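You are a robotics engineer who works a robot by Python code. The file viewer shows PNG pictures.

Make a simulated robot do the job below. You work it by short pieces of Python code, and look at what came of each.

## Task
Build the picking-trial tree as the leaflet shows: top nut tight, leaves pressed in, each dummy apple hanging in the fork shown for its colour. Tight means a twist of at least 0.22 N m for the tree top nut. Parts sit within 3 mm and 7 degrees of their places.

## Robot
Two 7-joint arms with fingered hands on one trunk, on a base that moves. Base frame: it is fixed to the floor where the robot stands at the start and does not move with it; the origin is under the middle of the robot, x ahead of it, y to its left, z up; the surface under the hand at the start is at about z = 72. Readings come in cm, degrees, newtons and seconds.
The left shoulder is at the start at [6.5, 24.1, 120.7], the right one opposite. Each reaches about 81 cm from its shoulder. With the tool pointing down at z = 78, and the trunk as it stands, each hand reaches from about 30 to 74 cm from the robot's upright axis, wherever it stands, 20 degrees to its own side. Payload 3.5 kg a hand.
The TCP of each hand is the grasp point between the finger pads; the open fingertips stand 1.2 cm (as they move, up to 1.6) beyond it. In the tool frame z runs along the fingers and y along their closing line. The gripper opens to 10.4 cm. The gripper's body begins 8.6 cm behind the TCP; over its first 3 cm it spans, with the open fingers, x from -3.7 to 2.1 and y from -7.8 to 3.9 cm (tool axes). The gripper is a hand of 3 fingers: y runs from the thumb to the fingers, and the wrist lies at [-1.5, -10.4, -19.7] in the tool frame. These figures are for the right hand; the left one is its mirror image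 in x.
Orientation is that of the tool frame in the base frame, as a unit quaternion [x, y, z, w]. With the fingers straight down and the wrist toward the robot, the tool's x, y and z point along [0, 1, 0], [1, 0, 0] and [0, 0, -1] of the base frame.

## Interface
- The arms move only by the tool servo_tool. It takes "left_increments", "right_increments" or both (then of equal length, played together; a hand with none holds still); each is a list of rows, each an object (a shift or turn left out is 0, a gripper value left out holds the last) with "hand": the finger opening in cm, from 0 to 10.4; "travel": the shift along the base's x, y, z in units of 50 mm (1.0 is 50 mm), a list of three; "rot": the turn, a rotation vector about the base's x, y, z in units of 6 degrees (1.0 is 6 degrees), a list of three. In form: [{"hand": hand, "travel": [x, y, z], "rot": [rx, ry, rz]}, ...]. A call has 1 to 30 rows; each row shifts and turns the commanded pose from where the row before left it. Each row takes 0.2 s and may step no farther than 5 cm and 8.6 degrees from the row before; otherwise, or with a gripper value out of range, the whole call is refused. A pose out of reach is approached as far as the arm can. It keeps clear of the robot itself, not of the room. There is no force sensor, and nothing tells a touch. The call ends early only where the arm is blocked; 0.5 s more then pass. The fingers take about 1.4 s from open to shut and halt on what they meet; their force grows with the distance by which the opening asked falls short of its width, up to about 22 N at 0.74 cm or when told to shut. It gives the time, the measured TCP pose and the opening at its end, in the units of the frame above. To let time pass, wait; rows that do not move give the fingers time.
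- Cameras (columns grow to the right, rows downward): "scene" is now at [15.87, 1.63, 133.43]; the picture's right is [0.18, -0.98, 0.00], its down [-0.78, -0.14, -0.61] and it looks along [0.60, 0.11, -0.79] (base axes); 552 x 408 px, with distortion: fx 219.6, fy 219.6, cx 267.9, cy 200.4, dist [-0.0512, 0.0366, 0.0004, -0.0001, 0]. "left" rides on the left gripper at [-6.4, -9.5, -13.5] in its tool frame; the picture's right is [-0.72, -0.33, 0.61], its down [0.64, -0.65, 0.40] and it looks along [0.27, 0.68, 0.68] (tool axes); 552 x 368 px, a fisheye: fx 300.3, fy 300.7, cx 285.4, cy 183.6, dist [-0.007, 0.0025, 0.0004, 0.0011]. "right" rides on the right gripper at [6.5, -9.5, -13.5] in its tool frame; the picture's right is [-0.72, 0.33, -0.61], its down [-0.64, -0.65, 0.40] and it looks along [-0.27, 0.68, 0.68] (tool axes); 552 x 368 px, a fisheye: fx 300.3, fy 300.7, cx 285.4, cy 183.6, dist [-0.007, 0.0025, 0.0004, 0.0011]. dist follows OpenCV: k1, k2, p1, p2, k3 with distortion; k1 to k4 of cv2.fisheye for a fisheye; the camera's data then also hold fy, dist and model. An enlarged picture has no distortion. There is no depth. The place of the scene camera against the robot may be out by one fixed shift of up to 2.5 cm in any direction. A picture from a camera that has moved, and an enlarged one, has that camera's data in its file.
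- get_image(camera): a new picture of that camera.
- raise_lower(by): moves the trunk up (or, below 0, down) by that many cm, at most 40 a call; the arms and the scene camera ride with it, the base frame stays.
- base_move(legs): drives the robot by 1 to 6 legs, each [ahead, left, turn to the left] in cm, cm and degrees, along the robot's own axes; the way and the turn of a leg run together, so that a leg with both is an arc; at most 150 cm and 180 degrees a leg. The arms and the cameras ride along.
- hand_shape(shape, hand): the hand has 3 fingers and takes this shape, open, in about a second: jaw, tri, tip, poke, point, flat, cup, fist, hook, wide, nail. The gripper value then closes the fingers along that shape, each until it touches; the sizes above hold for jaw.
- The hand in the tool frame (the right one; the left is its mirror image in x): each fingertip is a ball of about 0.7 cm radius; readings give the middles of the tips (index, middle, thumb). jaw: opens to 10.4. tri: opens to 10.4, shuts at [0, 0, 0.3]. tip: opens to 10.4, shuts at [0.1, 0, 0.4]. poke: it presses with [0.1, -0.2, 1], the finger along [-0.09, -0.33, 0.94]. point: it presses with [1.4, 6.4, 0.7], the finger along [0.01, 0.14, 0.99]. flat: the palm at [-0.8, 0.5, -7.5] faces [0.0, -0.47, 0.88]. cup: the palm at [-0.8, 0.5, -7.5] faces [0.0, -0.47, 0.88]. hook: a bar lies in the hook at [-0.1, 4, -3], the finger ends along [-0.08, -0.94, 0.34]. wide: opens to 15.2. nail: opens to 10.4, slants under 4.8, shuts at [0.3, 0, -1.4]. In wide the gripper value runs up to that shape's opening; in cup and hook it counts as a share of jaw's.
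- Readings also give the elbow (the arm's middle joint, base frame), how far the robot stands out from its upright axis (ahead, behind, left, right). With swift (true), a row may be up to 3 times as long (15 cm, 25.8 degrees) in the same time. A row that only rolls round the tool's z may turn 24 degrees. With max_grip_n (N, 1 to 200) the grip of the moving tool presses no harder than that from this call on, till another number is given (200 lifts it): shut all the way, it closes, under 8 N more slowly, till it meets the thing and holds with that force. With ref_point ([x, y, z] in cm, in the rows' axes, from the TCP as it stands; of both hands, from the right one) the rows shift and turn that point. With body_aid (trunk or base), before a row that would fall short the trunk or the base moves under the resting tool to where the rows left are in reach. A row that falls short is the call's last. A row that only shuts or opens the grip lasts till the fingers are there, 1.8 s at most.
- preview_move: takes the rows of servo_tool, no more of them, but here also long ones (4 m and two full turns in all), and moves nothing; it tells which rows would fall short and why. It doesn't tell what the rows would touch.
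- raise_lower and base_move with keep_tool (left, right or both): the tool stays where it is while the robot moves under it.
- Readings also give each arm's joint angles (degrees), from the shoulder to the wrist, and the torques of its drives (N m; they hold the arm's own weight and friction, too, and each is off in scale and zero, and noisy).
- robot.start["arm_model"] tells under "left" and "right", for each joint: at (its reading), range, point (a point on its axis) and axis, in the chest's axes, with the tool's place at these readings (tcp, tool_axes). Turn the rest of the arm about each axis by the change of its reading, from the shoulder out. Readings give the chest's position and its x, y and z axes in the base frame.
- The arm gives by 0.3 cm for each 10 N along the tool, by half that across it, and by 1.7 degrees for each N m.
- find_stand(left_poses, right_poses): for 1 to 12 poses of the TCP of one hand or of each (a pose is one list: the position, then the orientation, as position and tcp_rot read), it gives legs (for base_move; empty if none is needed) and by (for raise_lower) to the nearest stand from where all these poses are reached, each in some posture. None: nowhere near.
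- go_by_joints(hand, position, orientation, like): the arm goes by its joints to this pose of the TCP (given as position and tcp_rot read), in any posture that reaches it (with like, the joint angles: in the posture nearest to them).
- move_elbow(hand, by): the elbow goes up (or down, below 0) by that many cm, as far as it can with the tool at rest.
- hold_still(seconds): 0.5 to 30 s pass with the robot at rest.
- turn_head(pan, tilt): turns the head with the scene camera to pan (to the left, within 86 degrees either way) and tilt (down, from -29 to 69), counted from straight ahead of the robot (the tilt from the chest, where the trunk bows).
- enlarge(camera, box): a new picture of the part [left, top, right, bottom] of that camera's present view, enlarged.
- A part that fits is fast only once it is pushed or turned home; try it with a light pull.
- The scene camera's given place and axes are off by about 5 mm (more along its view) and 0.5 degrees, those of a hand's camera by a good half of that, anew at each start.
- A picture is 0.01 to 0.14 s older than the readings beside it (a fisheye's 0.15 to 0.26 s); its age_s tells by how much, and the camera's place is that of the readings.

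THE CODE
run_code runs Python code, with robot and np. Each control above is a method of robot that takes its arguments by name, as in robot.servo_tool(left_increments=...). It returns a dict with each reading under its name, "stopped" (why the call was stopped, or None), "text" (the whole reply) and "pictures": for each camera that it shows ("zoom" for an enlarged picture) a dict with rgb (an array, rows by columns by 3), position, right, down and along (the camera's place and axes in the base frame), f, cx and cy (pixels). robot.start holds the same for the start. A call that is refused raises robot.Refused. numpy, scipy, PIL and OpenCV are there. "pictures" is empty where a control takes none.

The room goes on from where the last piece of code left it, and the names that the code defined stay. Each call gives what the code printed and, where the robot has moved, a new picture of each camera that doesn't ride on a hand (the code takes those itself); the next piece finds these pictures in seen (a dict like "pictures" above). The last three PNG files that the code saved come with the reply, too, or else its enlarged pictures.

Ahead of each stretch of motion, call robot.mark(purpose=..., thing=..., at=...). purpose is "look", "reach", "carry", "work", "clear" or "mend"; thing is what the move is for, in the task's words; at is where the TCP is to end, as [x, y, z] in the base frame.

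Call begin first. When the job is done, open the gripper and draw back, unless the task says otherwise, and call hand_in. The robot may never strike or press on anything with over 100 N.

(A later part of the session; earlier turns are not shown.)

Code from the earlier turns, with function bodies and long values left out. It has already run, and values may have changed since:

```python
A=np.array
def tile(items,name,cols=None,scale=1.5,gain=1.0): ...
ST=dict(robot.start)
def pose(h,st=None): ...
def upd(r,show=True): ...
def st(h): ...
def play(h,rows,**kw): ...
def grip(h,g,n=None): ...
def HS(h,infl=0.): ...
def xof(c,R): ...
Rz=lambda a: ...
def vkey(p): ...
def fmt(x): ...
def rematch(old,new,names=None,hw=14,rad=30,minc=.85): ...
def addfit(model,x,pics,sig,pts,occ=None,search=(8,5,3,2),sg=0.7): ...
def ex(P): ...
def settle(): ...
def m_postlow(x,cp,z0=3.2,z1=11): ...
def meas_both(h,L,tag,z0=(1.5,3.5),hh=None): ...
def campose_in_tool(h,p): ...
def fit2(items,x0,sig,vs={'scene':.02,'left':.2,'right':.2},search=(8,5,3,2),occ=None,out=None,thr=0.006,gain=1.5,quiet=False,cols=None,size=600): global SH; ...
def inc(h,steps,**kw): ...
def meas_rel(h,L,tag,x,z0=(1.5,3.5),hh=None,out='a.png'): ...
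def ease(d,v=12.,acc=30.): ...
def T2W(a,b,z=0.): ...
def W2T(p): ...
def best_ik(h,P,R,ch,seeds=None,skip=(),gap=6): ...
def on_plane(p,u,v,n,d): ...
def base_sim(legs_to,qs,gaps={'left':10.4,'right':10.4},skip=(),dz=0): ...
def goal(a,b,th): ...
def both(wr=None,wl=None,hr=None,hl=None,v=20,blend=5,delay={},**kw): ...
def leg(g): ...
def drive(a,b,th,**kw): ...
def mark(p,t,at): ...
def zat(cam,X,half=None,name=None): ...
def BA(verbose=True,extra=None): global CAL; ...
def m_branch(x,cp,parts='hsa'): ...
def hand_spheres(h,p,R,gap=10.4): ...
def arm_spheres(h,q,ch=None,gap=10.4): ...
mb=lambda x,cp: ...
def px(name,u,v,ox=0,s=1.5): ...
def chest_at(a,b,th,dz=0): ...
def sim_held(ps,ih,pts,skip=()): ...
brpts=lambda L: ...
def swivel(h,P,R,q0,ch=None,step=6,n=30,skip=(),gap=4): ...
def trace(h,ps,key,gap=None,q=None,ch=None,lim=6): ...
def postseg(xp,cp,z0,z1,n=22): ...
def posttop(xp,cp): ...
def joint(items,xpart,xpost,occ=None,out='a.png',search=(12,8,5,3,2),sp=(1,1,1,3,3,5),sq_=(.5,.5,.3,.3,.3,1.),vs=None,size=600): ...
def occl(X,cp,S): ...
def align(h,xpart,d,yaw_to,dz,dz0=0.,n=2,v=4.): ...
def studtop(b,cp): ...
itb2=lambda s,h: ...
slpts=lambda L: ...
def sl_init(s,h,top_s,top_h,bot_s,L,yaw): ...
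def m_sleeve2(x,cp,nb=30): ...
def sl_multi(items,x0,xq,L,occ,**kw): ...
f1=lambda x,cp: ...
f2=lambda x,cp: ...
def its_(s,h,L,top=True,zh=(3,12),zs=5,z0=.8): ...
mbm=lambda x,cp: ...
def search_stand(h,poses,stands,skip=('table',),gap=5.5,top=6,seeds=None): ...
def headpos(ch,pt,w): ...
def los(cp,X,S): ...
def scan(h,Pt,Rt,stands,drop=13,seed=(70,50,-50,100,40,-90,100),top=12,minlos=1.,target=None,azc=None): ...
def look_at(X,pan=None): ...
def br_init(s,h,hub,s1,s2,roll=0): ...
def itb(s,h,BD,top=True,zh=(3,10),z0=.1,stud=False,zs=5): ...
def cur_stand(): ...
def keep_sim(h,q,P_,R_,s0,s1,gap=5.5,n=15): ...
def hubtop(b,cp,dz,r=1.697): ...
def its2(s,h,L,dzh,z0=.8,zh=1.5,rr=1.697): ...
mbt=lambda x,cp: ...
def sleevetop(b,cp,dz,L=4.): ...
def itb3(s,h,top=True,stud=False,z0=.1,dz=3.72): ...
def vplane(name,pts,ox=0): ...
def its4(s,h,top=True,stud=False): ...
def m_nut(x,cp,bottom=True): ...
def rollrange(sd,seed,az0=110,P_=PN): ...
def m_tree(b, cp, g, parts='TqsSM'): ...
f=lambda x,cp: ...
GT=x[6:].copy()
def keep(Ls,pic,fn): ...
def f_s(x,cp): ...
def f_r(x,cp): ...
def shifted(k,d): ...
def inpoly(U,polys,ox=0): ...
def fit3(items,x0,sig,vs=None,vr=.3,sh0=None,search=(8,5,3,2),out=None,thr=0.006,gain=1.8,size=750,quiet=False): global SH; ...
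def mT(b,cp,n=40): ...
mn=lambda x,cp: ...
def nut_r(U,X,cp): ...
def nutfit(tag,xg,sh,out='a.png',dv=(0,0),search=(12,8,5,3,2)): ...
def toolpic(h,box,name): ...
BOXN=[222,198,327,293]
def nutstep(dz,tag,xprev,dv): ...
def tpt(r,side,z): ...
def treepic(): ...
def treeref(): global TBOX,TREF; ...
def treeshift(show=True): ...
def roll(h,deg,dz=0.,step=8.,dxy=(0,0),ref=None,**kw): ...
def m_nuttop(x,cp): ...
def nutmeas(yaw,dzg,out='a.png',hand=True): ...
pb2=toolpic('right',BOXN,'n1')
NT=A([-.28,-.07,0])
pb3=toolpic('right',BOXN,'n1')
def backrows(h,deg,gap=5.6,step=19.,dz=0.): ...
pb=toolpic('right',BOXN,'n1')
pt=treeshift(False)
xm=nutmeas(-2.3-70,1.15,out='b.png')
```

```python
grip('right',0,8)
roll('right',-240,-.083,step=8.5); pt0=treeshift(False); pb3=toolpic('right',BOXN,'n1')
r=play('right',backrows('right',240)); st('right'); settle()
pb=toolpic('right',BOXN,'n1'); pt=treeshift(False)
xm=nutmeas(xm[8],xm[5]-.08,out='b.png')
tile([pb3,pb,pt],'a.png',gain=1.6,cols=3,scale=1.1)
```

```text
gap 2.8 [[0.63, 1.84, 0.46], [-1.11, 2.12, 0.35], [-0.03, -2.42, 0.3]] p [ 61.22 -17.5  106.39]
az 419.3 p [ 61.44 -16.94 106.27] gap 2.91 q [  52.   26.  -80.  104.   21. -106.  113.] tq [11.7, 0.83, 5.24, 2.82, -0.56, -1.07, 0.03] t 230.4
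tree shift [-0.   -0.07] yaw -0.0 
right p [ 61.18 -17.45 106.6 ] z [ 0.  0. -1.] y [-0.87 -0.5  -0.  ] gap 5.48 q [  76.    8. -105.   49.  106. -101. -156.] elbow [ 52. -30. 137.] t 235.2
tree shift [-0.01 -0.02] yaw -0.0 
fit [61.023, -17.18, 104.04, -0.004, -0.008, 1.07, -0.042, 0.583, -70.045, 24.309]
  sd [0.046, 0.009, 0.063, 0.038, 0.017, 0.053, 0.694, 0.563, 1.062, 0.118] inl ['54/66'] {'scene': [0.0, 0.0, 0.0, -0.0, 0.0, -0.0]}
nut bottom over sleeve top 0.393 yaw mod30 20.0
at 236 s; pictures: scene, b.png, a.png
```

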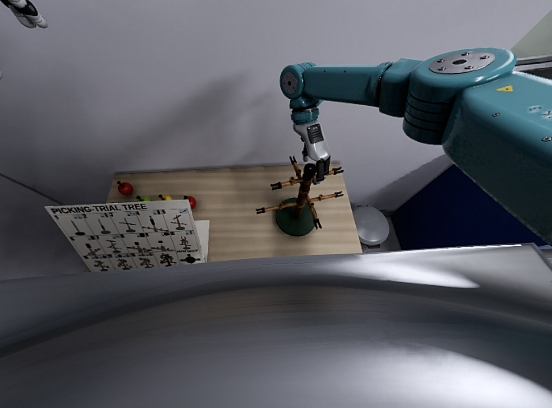

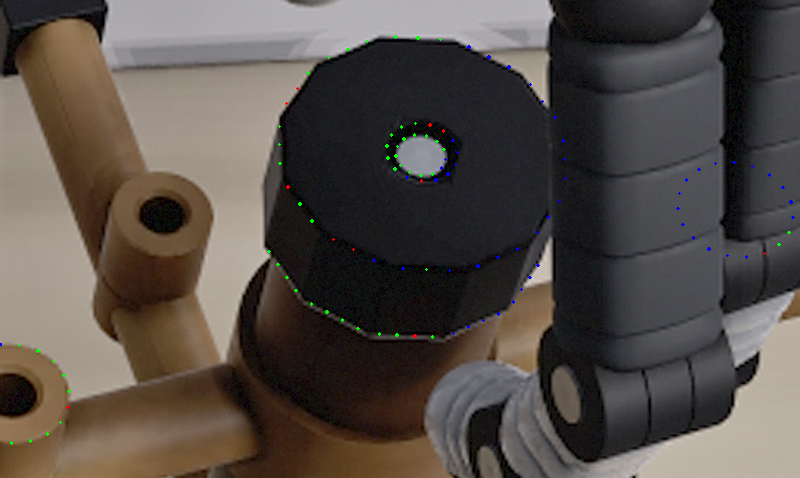

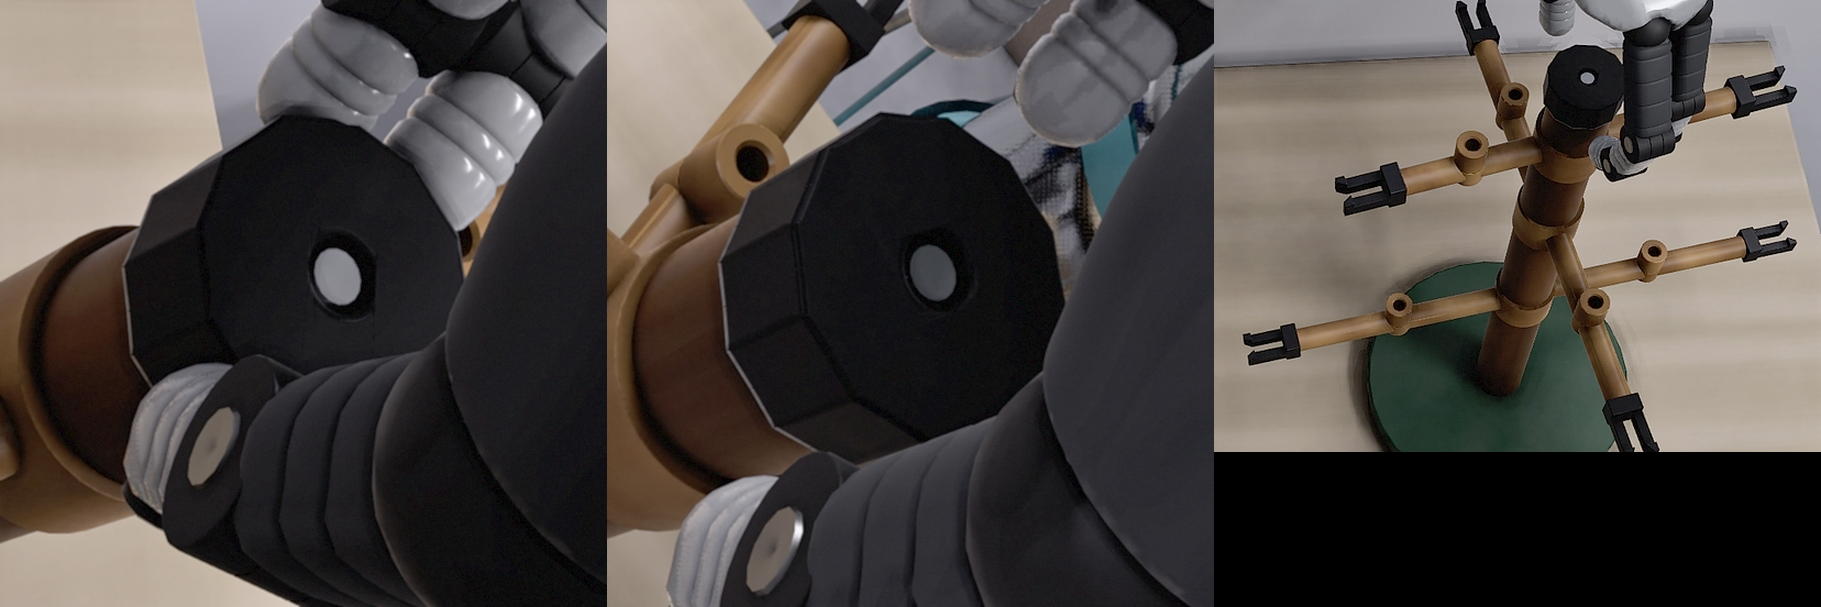

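```python
ims=[]
for k in range(3):
    grip('right',0,8)
    roll('right',-240,-.083,step=8.5); pt0=treeshift(False); pb3=toolpic('right',BOXN,'n1')
    r=play('right',backrows('right',240,dz=-.03)); st('right'); settle()
    pb=toolpic('right',BOXN,'n1'); pt=treeshift(False); xo=xm.copy()
    xm=nutmeas(xm[8],xm[5]-.08,out='b.png'); ims+=[pb3,pb]
    if abs(xm[9]-24.2)>1 or abs(xm[8]-xo[8])>5 or xm[5]-GT[2]<.16: break
tile(ims,'a.png',gain=1.6,cols=2,scale=1.)
```

```text
gap 2.78 [[0.59, 2.03, 0.4], [-1.15, 2.21, 0.38], [0.01, -2.37, 0.22]] p [ 61.19 -17.47 106.57]
az 419.6 p [ 61.43 -17.01 106.31] gap 2.68 q [  53.   26.  -81.  104.   21. -106.  114.] tq [10.57, 0.48, 4.57, 3.0, -0.29, 0.27, 0.15] t 243.6
tree shift [ 0.01 -0.01] yaw -0.0 
right p [ 61.48 -17.34 106.34] z [ 0. -0. -1.] y [-0.87 -0.49  0.  ] gap 5.43 q [  76.    8. -106.   48.  106. -101. -157.] elbow [ 52. -30. 137.] t 248.6
tree shift [ 0.07 -0.05] yaw -0.0 
fit [60.993, -17.184, 104.061, 0.002, -0.015, 0.989, -0.342, 1.119, -68.628, 23.994]
  sd [0.045, 0.008, 0.062, 0.037, 0.01, 0.052, 0.412, 0.419, 0.82, 0.107] inl ['56/65'] {'scene': [0.0, -0.0, -0.0, 0.0, -0.0, 0.0]}
nut bottom over sleeve top 0.313 yaw mod30 21.4
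gap 2.88 [[0.55, 2.01, 0.39], [-1.21, 2.06, 0.39], [-0.02, -2.32, 0.32]] p [ 61.37 -17.37 106.33]
az 419.3 p [ 61.3  -17.05 106.4 ] gap 2.67 q [  53.   26.  -82.  104.   22. -106.  114.] tq [12.96, -0.65, 6.39, 2.51, -0.87, -0.04, 0.15] t 257.5
tree shift [ 0.06 -0.02] yaw -0.0 
right p [ 61.17 -17.35 106.36] z [ 0.  0. -1.] y [-0.87 -0.49 -0.  ] gap 5.59 q [  77.    8. -107.   49.  107. -101. -156.] elbow [ 53. -30. 137.] t 262.6
tree shift [ 0.02 -0.03] yaw -0.0 
fit [61.014, -17.189, 104.023, 0.007, -0.01, 0.889, -0.015, 1.431, -66.521, 23.992]
  sd [0.04, 0.007, 0.056, 0.037, 0.01, 0.051, 0.424, 0.398, 0.77, 0.093] inl ['54/66'] {'scene': [0.0, 0.0, 0.0, 0.0, -0.0, 0.0]}
nut bottom over sleeve top 0.213 yaw mod30 23.5
gap 2.69 [[0.56, 2.02, 0.53], [-1.08, 2.1, 0.31], [0.01, -2.42, 0.28]] p [ 61.3  -17.38 106.33]
az 419.5 p [ 61.37 -16.99 106.31] gap 2.6 q [  54.   26.  -83.  104.   23. -106.  115.] tq [13.0, -1.48, 5.37, 3.51, -0.47, 0.39, 0.19] t 271.6
tree shift [ 0.07 -0.03] yaw -0.0 
right p [ 61.32 -17.44 106.32] z [-0.  0. -1.] y [-0.87 -0.49  0.  ] gap 5.57 q [  76.    8. -106.   48.  106. -101. -157.] elbow [ 52. -30. 137.] t 276.4
tree shift [ 0.01 -0.01] yaw -0.0 
fit [61.026, -17.187, 104.018, 0.011, -0.01, 0.814, 0.178, 0.656, -63.693, 24.035]
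  sd [0.039, 0.008, 0.054, 0.037, 0.01, 0.051, 0.429, 0.432, 0.779, 0.092] inl ['58/68'] {'scene': [0.0, 0.0, 0.0, 0.0, -0.0, 0.0]}
nut bottom over sleeve top 0.137 yaw mod30 26.3
at 277 s; pictures: scene, b.png, a.png
```

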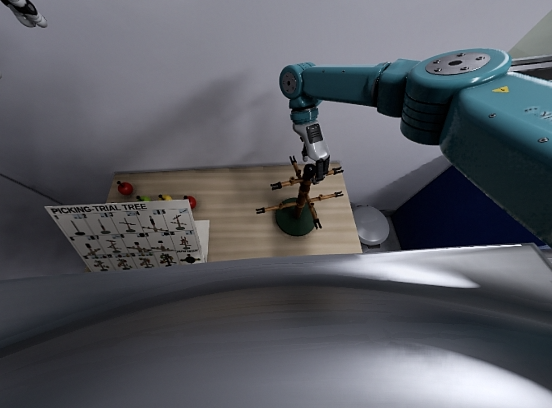

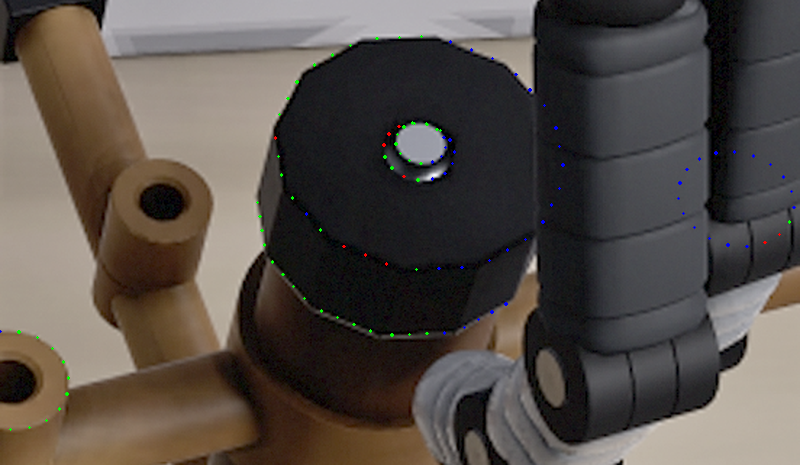

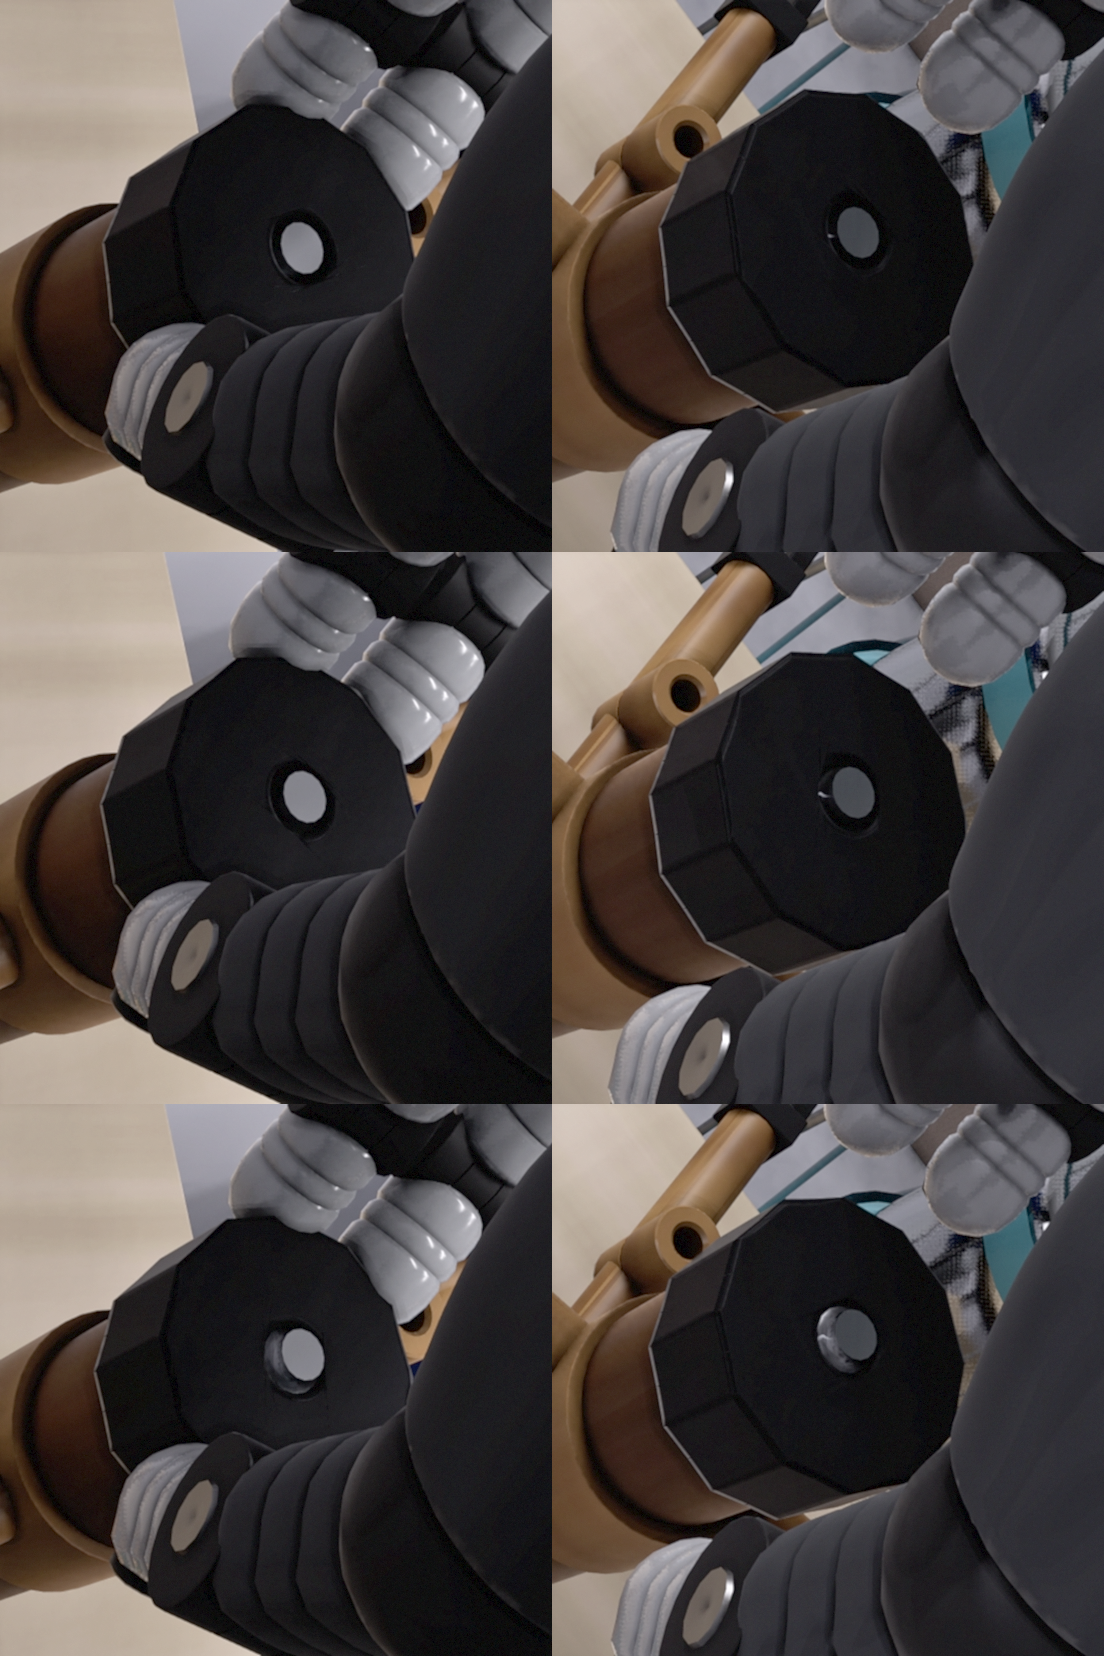

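```python
def nutyaw_hand(yaw,dzg):
    zat('right',[61.05,-17.2,105.5],56,'rN'); p,R=pose('right'); S=HS('right',.0)
    c=p+R@NT; x=fit3([('rN',mn,lambda U,X,cp:occl(X,cp,S))],[c[0],c[1],104.03+dzg,0,0,yaw],[.3,.3,.3,1.5,1.5,10],vr=.001,search=(16,12,8,5,3,2),out='c.png',quiet=True)
    return x
yaw=xm[8]; dzg=xm[5]
grip('right',0,8); ims=[toolpic('right',BOXN,'n1')]
for d in (130,55,55):
    roll('right',-d,-d*.125/360,step=8.5); settle(); treeshift(False); ims.append(toolpic('right',BOXN,'n1'))
    yaw-=d; dzg-=d*.125/360; xh=nutyaw_hand(yaw,dzg); print('nut yaw expected',round(yaw,1),'seen',round(xh[5],1))
    if abs(xh[5]-yaw)>5: break
    yaw=xh[5]
tile(ims,'a.png',gain=1.8,cols=2,scale=1.2)
```

```text
gap 2.91 [[0.64, 2.11, 0.42], [-1.07, 2.21, 0.36], [0.0, -2.25, 0.33]] p [ 61.31 -17.46 106.27]
az 169.4 p [ 60.9  -17.09 106.29] gap 2.69 q [  80.   46. -112.   99.   88.  -26.  -17.] tq [13.75, 0.77, 7.02, 0.84, -0.05, 1.37, 0.12] t 282.7
tree shift [ 0.13 -0.03] yaw -0.0 
nut yaw expected -193.7 seen -191.7
az 114.5 p [ 61.16 -16.97 106.36] gap 2.64 q [ 61.  44. -92. 114.  24. -63.  74.] tq [12.19, 1.36, 6.59, 2.15, -1.25, 0.61, 0.19] t 285.1
tree shift [ 0.06 -0.01] yaw -0.0 
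nut yaw expected -246.7 seen -247.8
az 419.1 p [ 61.53 -16.97 106.34] gap 2.77 q [  54.   26.  -82.  103.   22. -106.  115.] tq [12.85, -0.83, 5.55, 2.36, -1.27, 0.18, 0.24] t 287.7
tree shift [ 0.06 -0.02] yaw -0.0 
nut yaw expected -302.8 seen -300.6
at 288 s; pictures: scene, c.png, a.png
```

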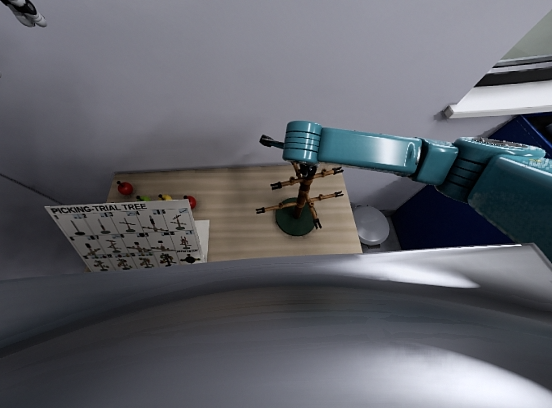

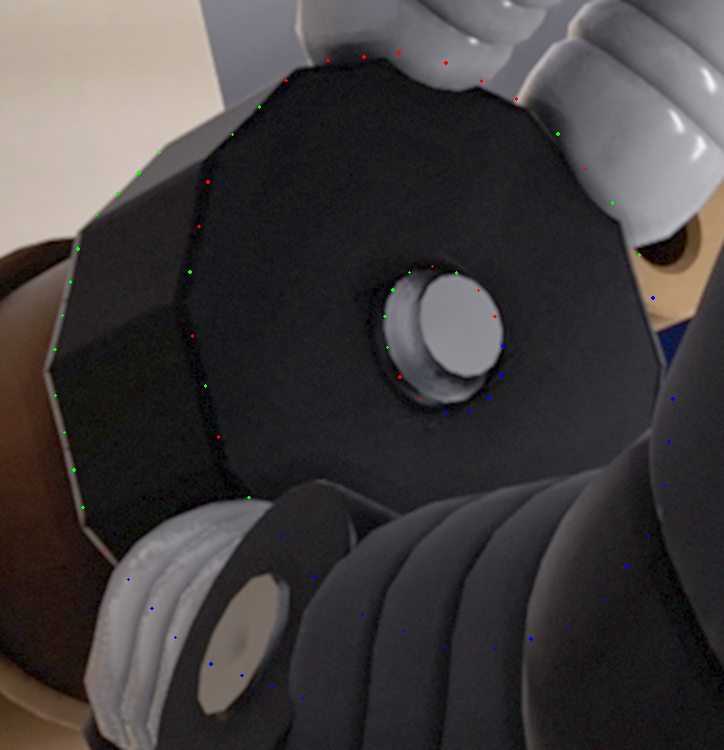

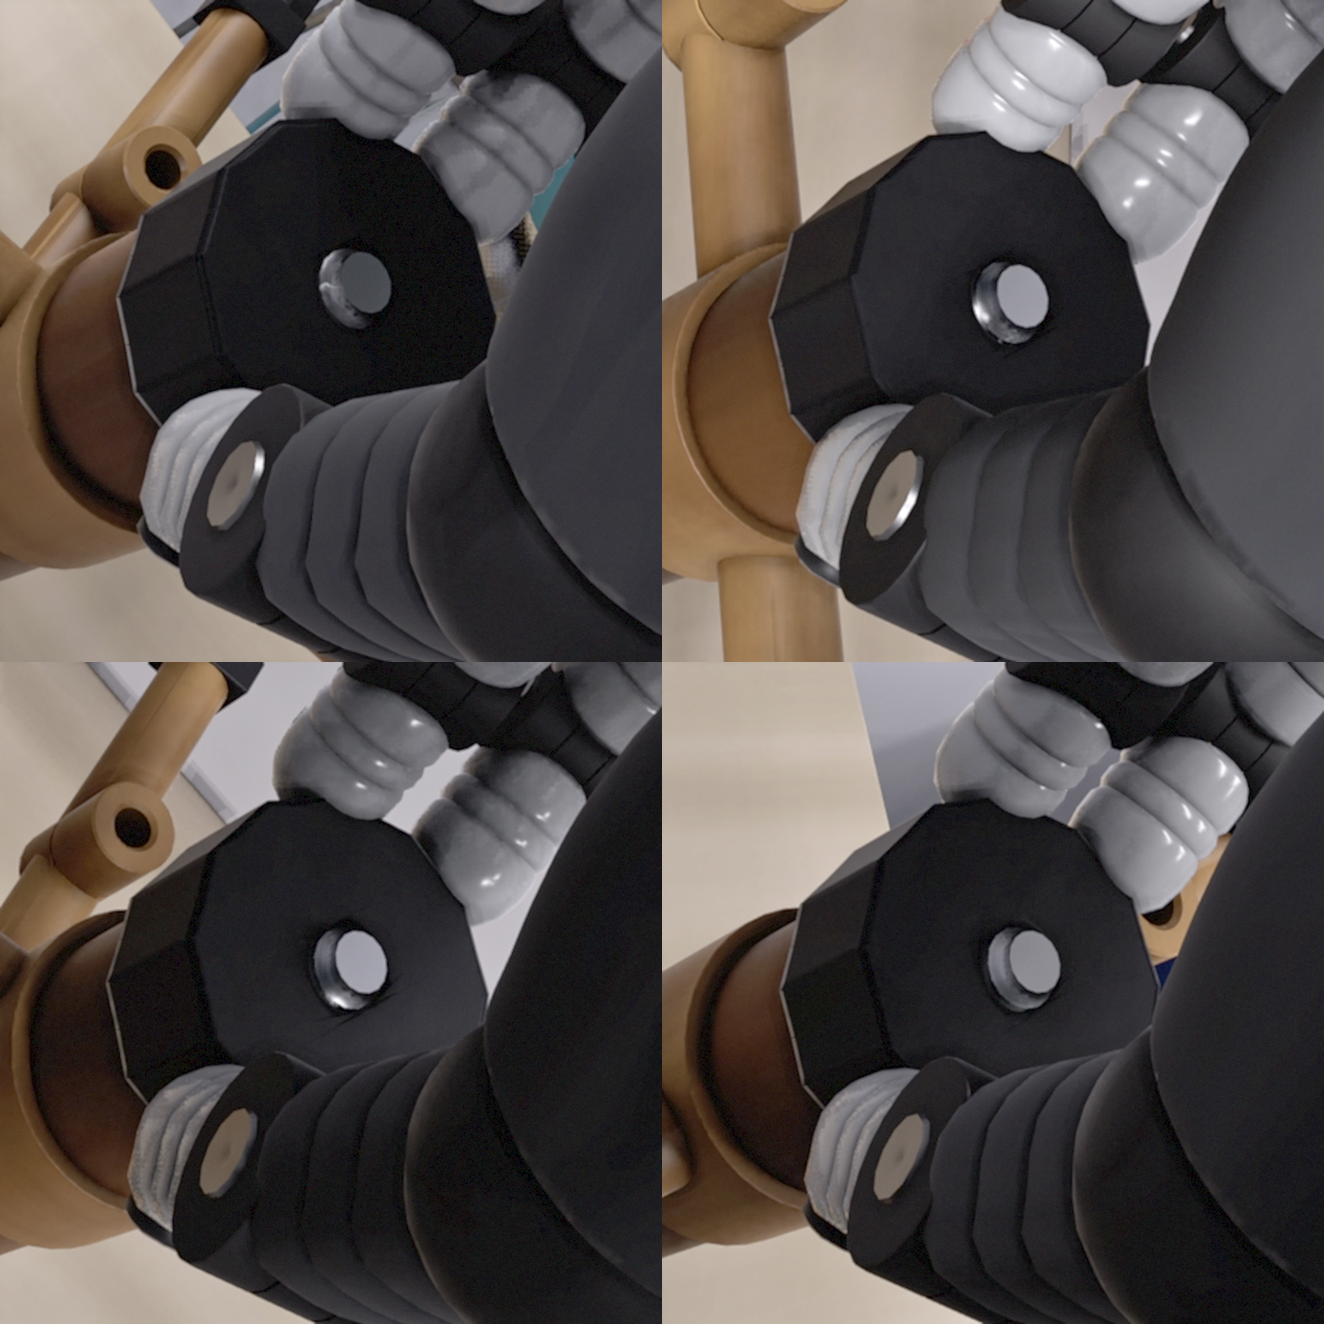

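```python
r=play('right',backrows('right',226,dz=-.4)); st('right'); settle()
xm=nutmeas(-300.6,.73,out='b.png'); yaw=xm[8]; dzg=xm[5]
grip('right',0,8); ims=[toolpic('right',BOXN,'n1')]
def treeyaw():
    import io,contextlib
    s=io.StringIO()
    with contextlib.redirect_stdout(s): treeshift(False)
    t=s.getvalue(); print(t.strip()); return float(t.split('yaw')[1].split()[0]) if 'yaw' in t else 99
for d in (50,40,40,40,40):
    roll('right',-d,-d*.125/360,step=8.5); settle(); ty=treeyaw(); ims.append(toolpic('right',BOXN,'n1'))
    yaw-=d; dzg-=d*.125/360; xh=nutyaw_hand(yaw,dzg); print('nut yaw expected',round(yaw,1),'seen',round(xh[5],1))
    if abs(xh[5]-yaw)>4 or abs(ty)>.8: break
    yaw=xh[5]
tile(ims,'a.png',gain=1.8,cols=3,scale=1.1)
```

```text
right p [ 61.1  -17.37 105.94] z [-0.01  0.   -1.  ] y [-0.96 -0.27  0.01] gap 5.6 q [  75.   10. -104.   46.  111.  -99. -147.] elbow [ 53. -31. 136.] t 292.9
fit [61.025, -17.183, 104.023, 0.006, -0.011, 0.727, 0.107, 0.299, -300.612, 24.097]
  sd [0.035, 0.008, 0.05, 0.039, 0.013, 0.057, 0.537, 1.016, 1.041, 0.073] inl ['37/41'] {'scene': [0.0, 0.0, 0.0, -0.0, -0.0, 0.0]}
nut bottom over sleeve top 0.05 yaw mod30 29.4
gap 2.8 [[0.65, 2.02, 0.42], [-1.11, 2.07, 0.39], [0.07, -2.43, 0.37]] p [ 61.13 -17.42 105.94]
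az 235.5 p [ 60.96 -17.29 105.86] gap 2.64 q [  71.   27.  -95.   63.  119.  -77. -106.] tq [16.14, 1.27, 6.58, 0.71, 0.39, 0.84, 0.01] t 297.1
tree shift [-0.    0.01] yaw -0.4
nut yaw expected -350.6 seen -347.5
az 195.7 p [ 60.86 -17.12 106.02] gap 2.59 q [ 71.  42. -98.  86. 112. -46. -66.] tq [14.42, 1.23, 7.39, 1.59, 0.58, 1.11, 0.09] t 299.1
tree shift [ 0.1  -0.02] yaw -0.7
nut yaw expected -387.5 seen -380.6
at 300 s; pictures: scene, b.png, c.png, a.png
```

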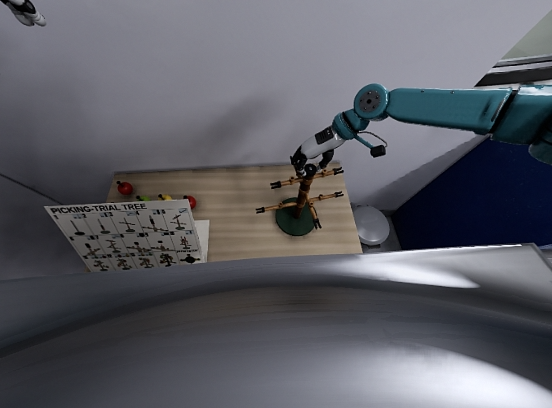

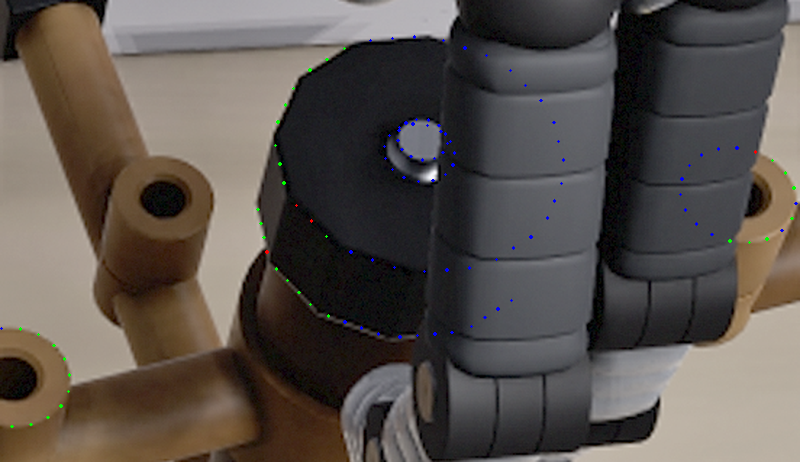

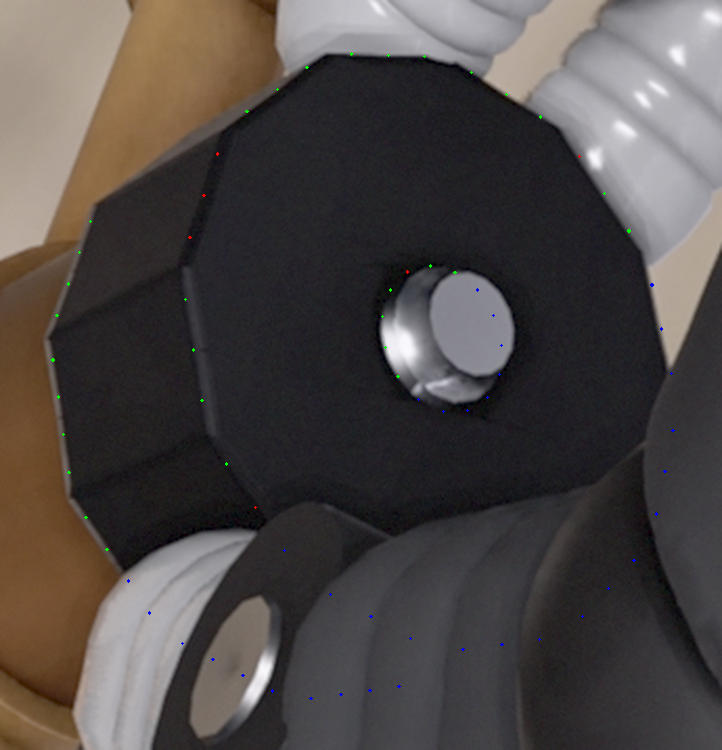

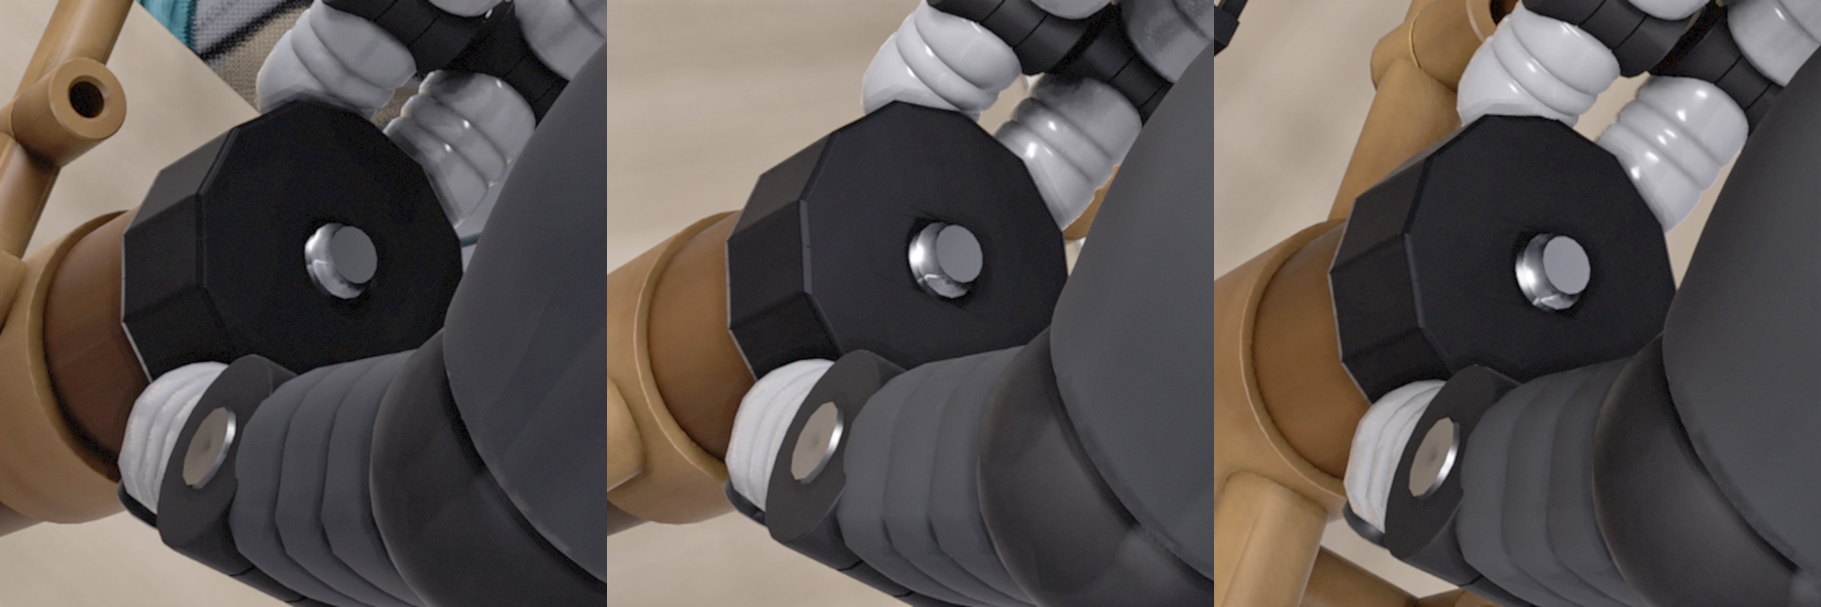

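```python
yaw=xh[5]
grip('right',0,200); settle(); ims=[toolpic('right',BOXN,'n1')]
xh=nutyaw_hand(yaw,.69); yaw=xh[5]; print('after grip',yaw); treeyaw()
for d in (14,14):
    roll('right',-d,0,step=5); settle(); ty=treeyaw(); ims.append(toolpic('right',BOXN,'n1'))
    xh=nutyaw_hand(yaw-d*.7,.69); print('nut turned',round(xh[5]-yaw,1),'of',d); yaw=xh[5]
    if abs(ty)>2.5: break
pt=treeshift()
tile(ims+[pt],'a.png',gain=1.8,cols=2,scale=1.2)
```

```text
gap 2.48 [[0.72, 1.82, 0.41], [-1.08, 1.9, 0.37], [-0.02, -2.43, 0.37]] p [ 60.89 -17.13 105.99]
after grip -381.91283772096995
tree shift [ 0.08 -0.01] yaw -0.7
az 181.7 p [ 60.95 -17.08 105.94] gap 2.28 q [  74.   44. -104.   92.  104.  -35.  -45.] tq [14.11, 1.34, 7.28, 1.07, 0.35, 1.41, 0.15] t 301.8
tree shift [ 0.07 -0.  ] yaw -0.9
nut turned -15.8 of 14
az 167.9 p [ 60.9  -17.02 105.87] gap 2.29 q [  78.   46. -110.   99.   84.  -26.  -14.] tq [13.59, 0.88, 7.67, 0.89, -0.04, 1.52, 0.28] t 303.4
tree shift [ 0.05 -0.  ] yaw -0.9
nut turned -39.7 of 14
tree shift [ 0.05 -0.  ] yaw -0.9 {'topL': [0.38, 0.14], 'topR': [-0.23, -0.12], 'midN': [-0.04, 0.13], 'midF': [0.09, -0.16], 'lonL': [0.19, 0.07], 'lonR': [-0.06, -0.07]}
at 304 s; pictures: scene, c.png, a.png
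```

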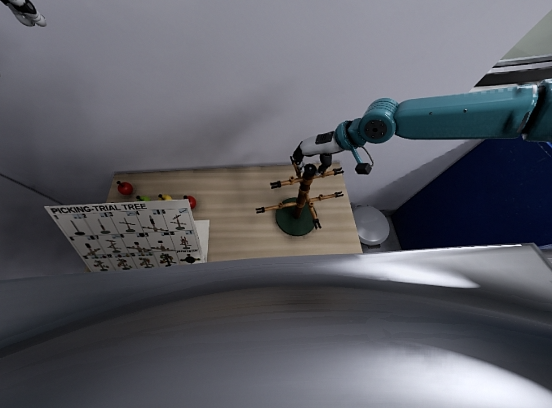

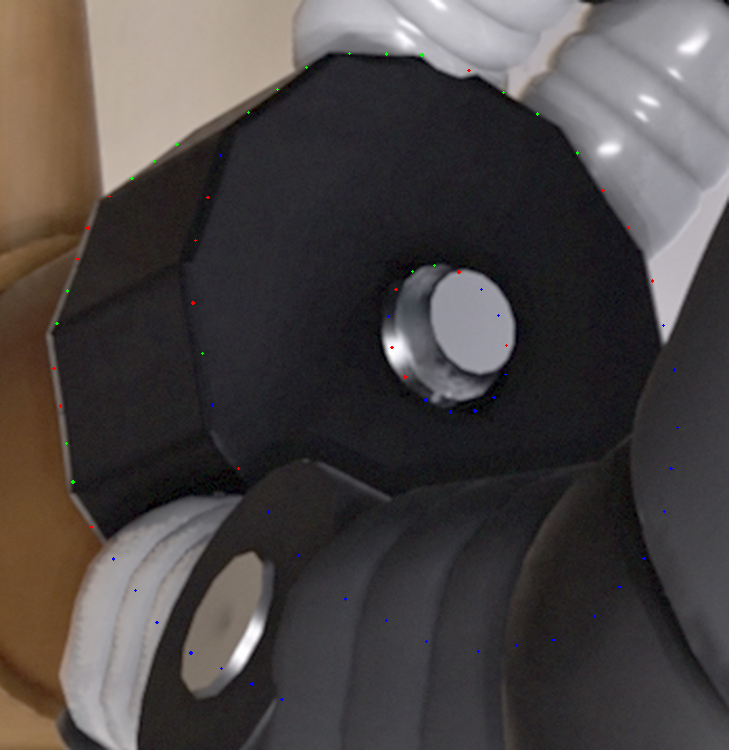

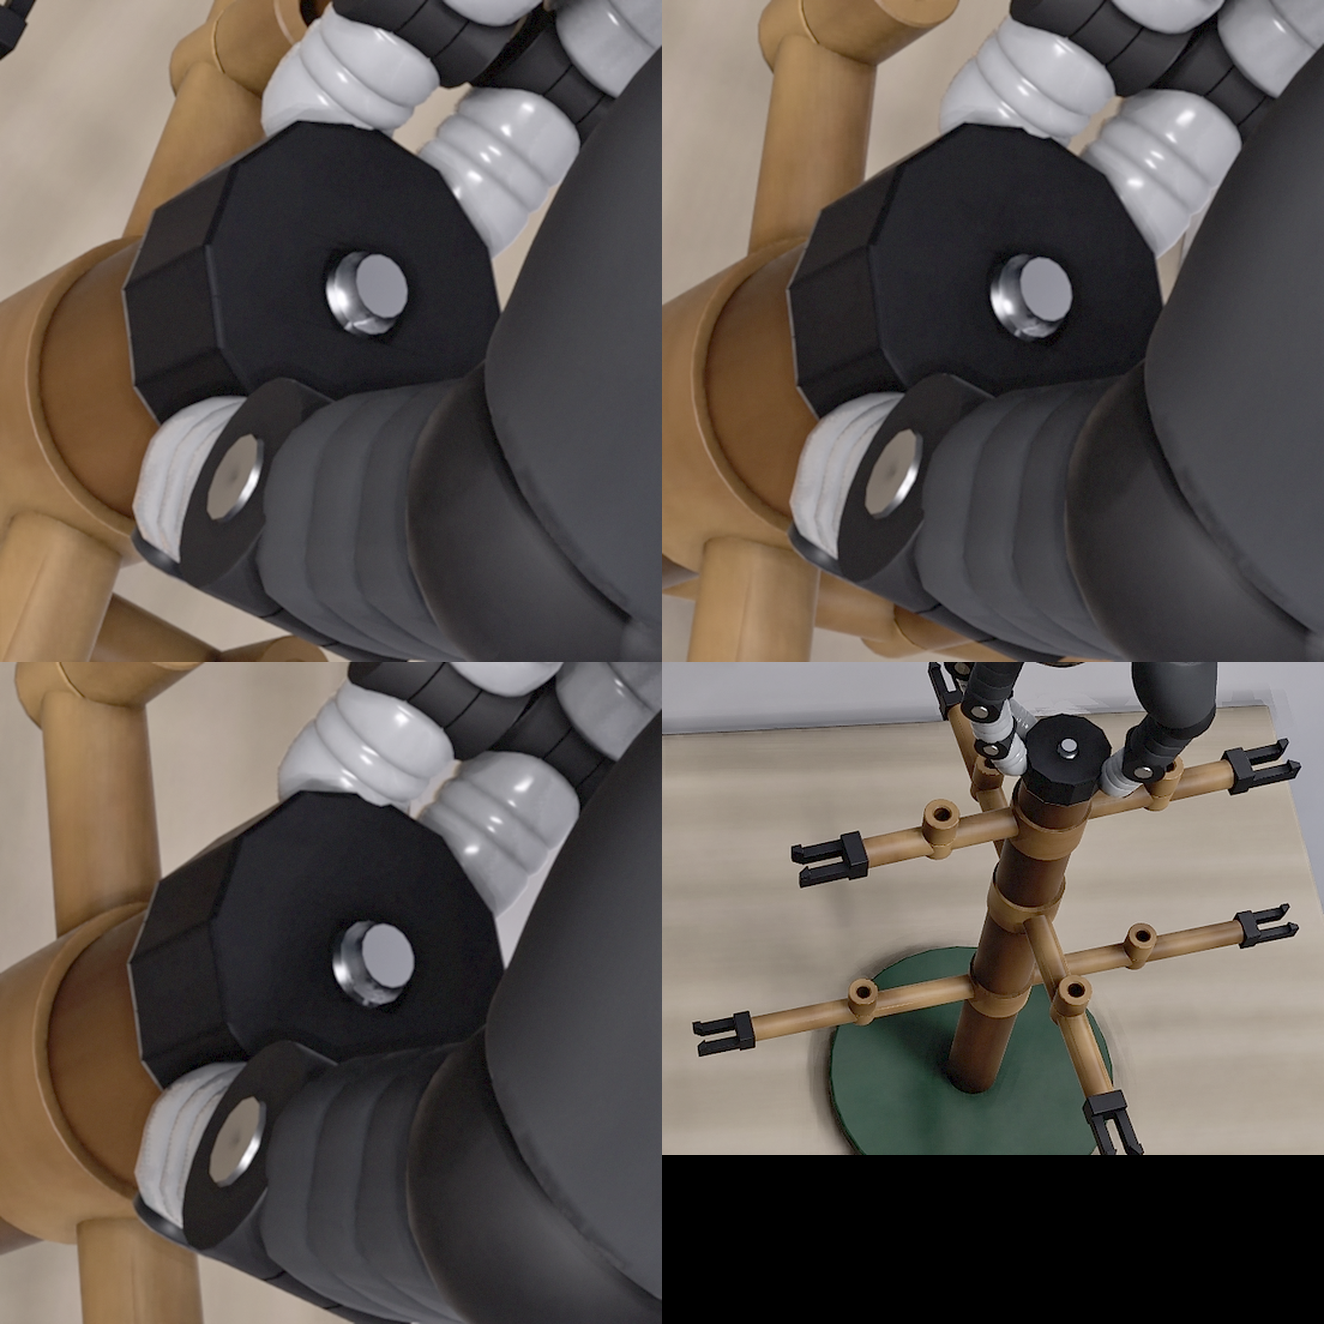

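```python
def tq(n=6):
    return np.mean([upd(robot.get_image(camera='right')).get('right_joint torques',ST['right_joint torques']) for _ in range(n)],0)
print(robot.get_image(camera='right').keys())
xm=nutmeas(-407.5,.68,out='b.png'); yaw=xm[8]; ims=[toolpic('right',BOXN,'n1')]
for d in (12,12):
    roll('right',-d,0,step=4.1); settle(); print(ST['right_joint torques']); ty=treeyaw(); ims.append(toolpic('right',BOXN,'n1'))
    xm=nutmeas(yaw-d*.55,.68,out='b.png'); print('nut turned',round(xm[8]-yaw,1),'of',d); dy=xm[8]-yaw; yaw=xm[8]
    if abs(ty)>2.5 or dy>-3: break
tile(ims,'a.png',gain=1.8,cols=3,scale=1.1)
```

```text
dict_keys(['stopped', 'text', 'taken', 'pictures'])
fit [61.029, -17.179, 104.02, 0.019, 0.005, 0.675, 1.868, 1.428, -408.142, 22.088]
  sd [0.04, 0.008, 0.055, 0.035, 0.011, 0.048, 0.35, 0.223, 0.759, 0.078] inl ['78/93'] {'scene': [0.0, -0.0, 0.0, -0.0, 0.0, 0.0]}
nut bottom over sleeve top -0.002 yaw mod30 11.9
az 155.9 p [ 60.97 -16.87 105.91] gap 2.29 q [  75.   47. -108.  104.   60.  -29.   18.] tq [13.14, 1.68, 7.57, 0.26, -0.34, 0.81, 0.31] t 304.8
[13.62, 2.13, 7.29, 0.22, -0.33, 1.0, 0.25]
tree shift [0.07 0.  ] yaw -1.0
fit [61.012, -17.173, 104.039, 0.006, 0.0, 0.684, 1.313, 1.731, -416.254, 22.007]
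  sd [0.041, 0.008, 0.057, 0.036, 0.011, 0.048, 0.399, 0.265, 0.747, 0.079] inl ['68/90'] {'scene': [0.0, -0.0, 0.0, -0.0, 0.0, 0.0]}
nut bottom over sleeve top 0.007 yaw mod30 3.7
nut turned -8.1 of 12
az 144.0 p [ 61.15 -16.81 105.91] gap 2.23 q [  68.   48. -100.  108.   42.  -38.   39.] tq [12.71, 1.14, 7.93, 1.5, -0.69, 0.83, 0.35] t 306.2
[13.41, 1.28, 7.38, 0.74, -0.63, 0.9, 0.29]
tree shift [0.13 0.03] yaw -0.9
fit [61.013, -17.152, 104.082, 0.01, -0.006, 0.68, 1.218, 1.618, -422.82, 21.803]
  sd [0.045, 0.008, 0.062, 0.037, 0.011, 0.049, 0.403, 0.325, 0.827, 0.104] inl ['67/82'] {'scene': [0.0, -0.0, -0.0, -0.0, -0.0, 0.0]}
nut bottom over sleeve top 0.003 yaw mod30 27.2
nut turned -6.6 of 12
at 307 s; pictures: scene, b.png, a.png
```

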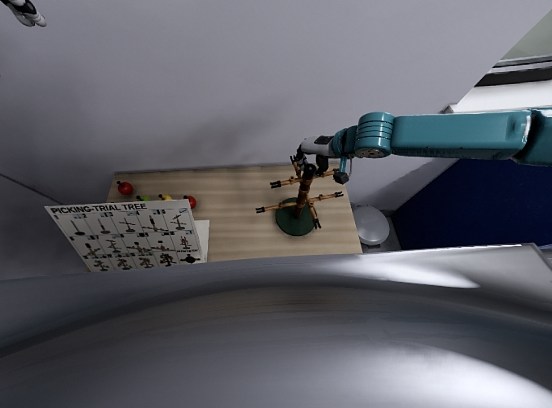

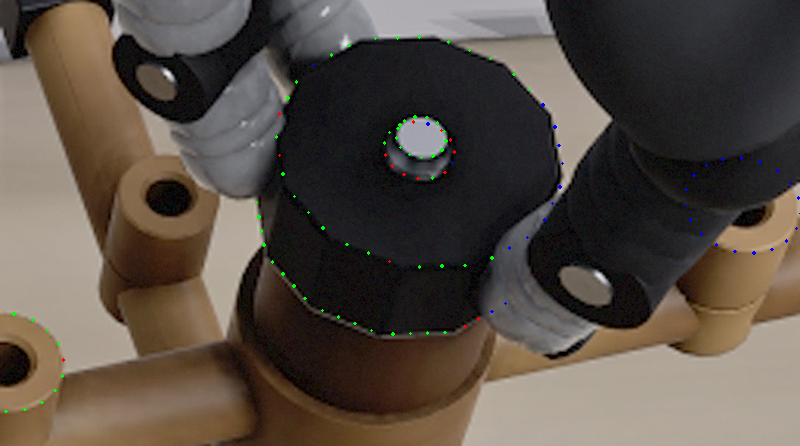

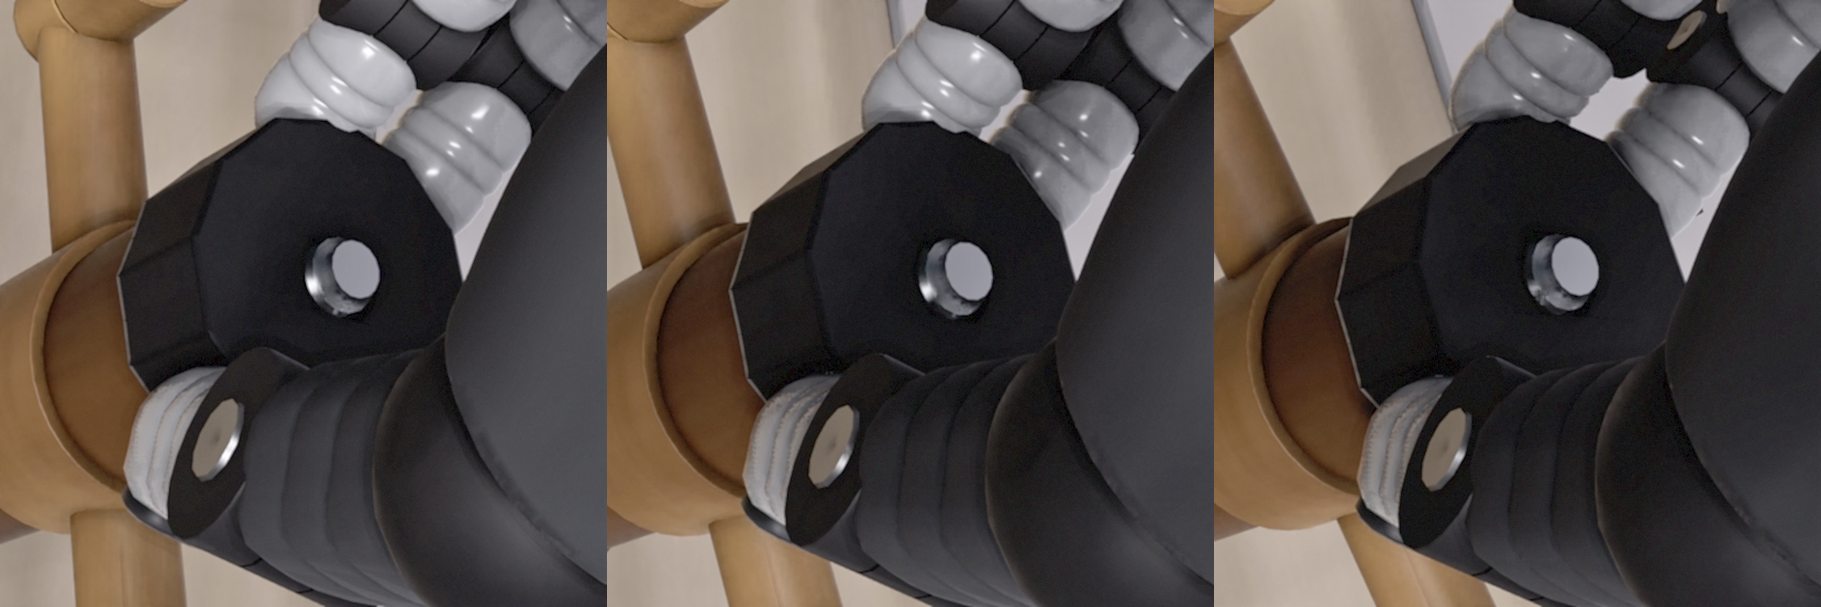

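```python
ims=[]
for d in (14,14):
    roll('right',-d,0,step=4.7); settle(); print(ST['right_joint torques']); ty=treeyaw(); ims.append(toolpic('right',BOXN,'n1'))
    xm=nutmeas(yaw-d*.4,.68,out='b.png'); print('nut turned',round(xm[8]-yaw,1),'of',d); dy=xm[8]-yaw; yaw=xm[8]
    if abs(ty)>2.5 or dy>-2.5: break
tile(ims+[treeshift()],'a.png',gain=1.8,cols=3,scale=1.1)
```

```text
az 129.2 p [ 61.4  -16.63 106.05] gap 1.57 q [ 63.  46. -95. 111.  30. -50.  59.] tq [9.6, 3.77, 4.43, 2.05, -0.13, -0.65, 0.0] t 307.8
[9.07, 4.49, 3.14, 1.32, 0.16, -0.81, -0.04]
tree shift [ 0.14 -0.75] yaw -2.2
fit [60.839, -17.182, 104.038, 0.004, -0.017, 0.894, 0.092, -0.39, -423.351, 24.319]
  sd [0.079, 0.025, 0.097, 0.039, 0.029, 0.087, 0.754, 0.925, 2.008, 0.644] inl ['13/25'] {'scene': [0.0, 0.0, 0.0, 0.0, 0.0, -0.0]}
nut bottom over sleeve top 0.217 yaw mod30 26.6
nut turned -0.5 of 14
tree shift [ 0.07 -0.75] yaw -2.2 {'topL': [0.56, -0.85], 'topR': [-0.53, -1.15], 'midN': [-0.21, -0.53], 'midF': [0.39, -1.07], 'lonL': [0.58, -0.33], 'lonR': [-0.39, -0.58]}
at 309 s; pictures: scene, b.png, a.png
```

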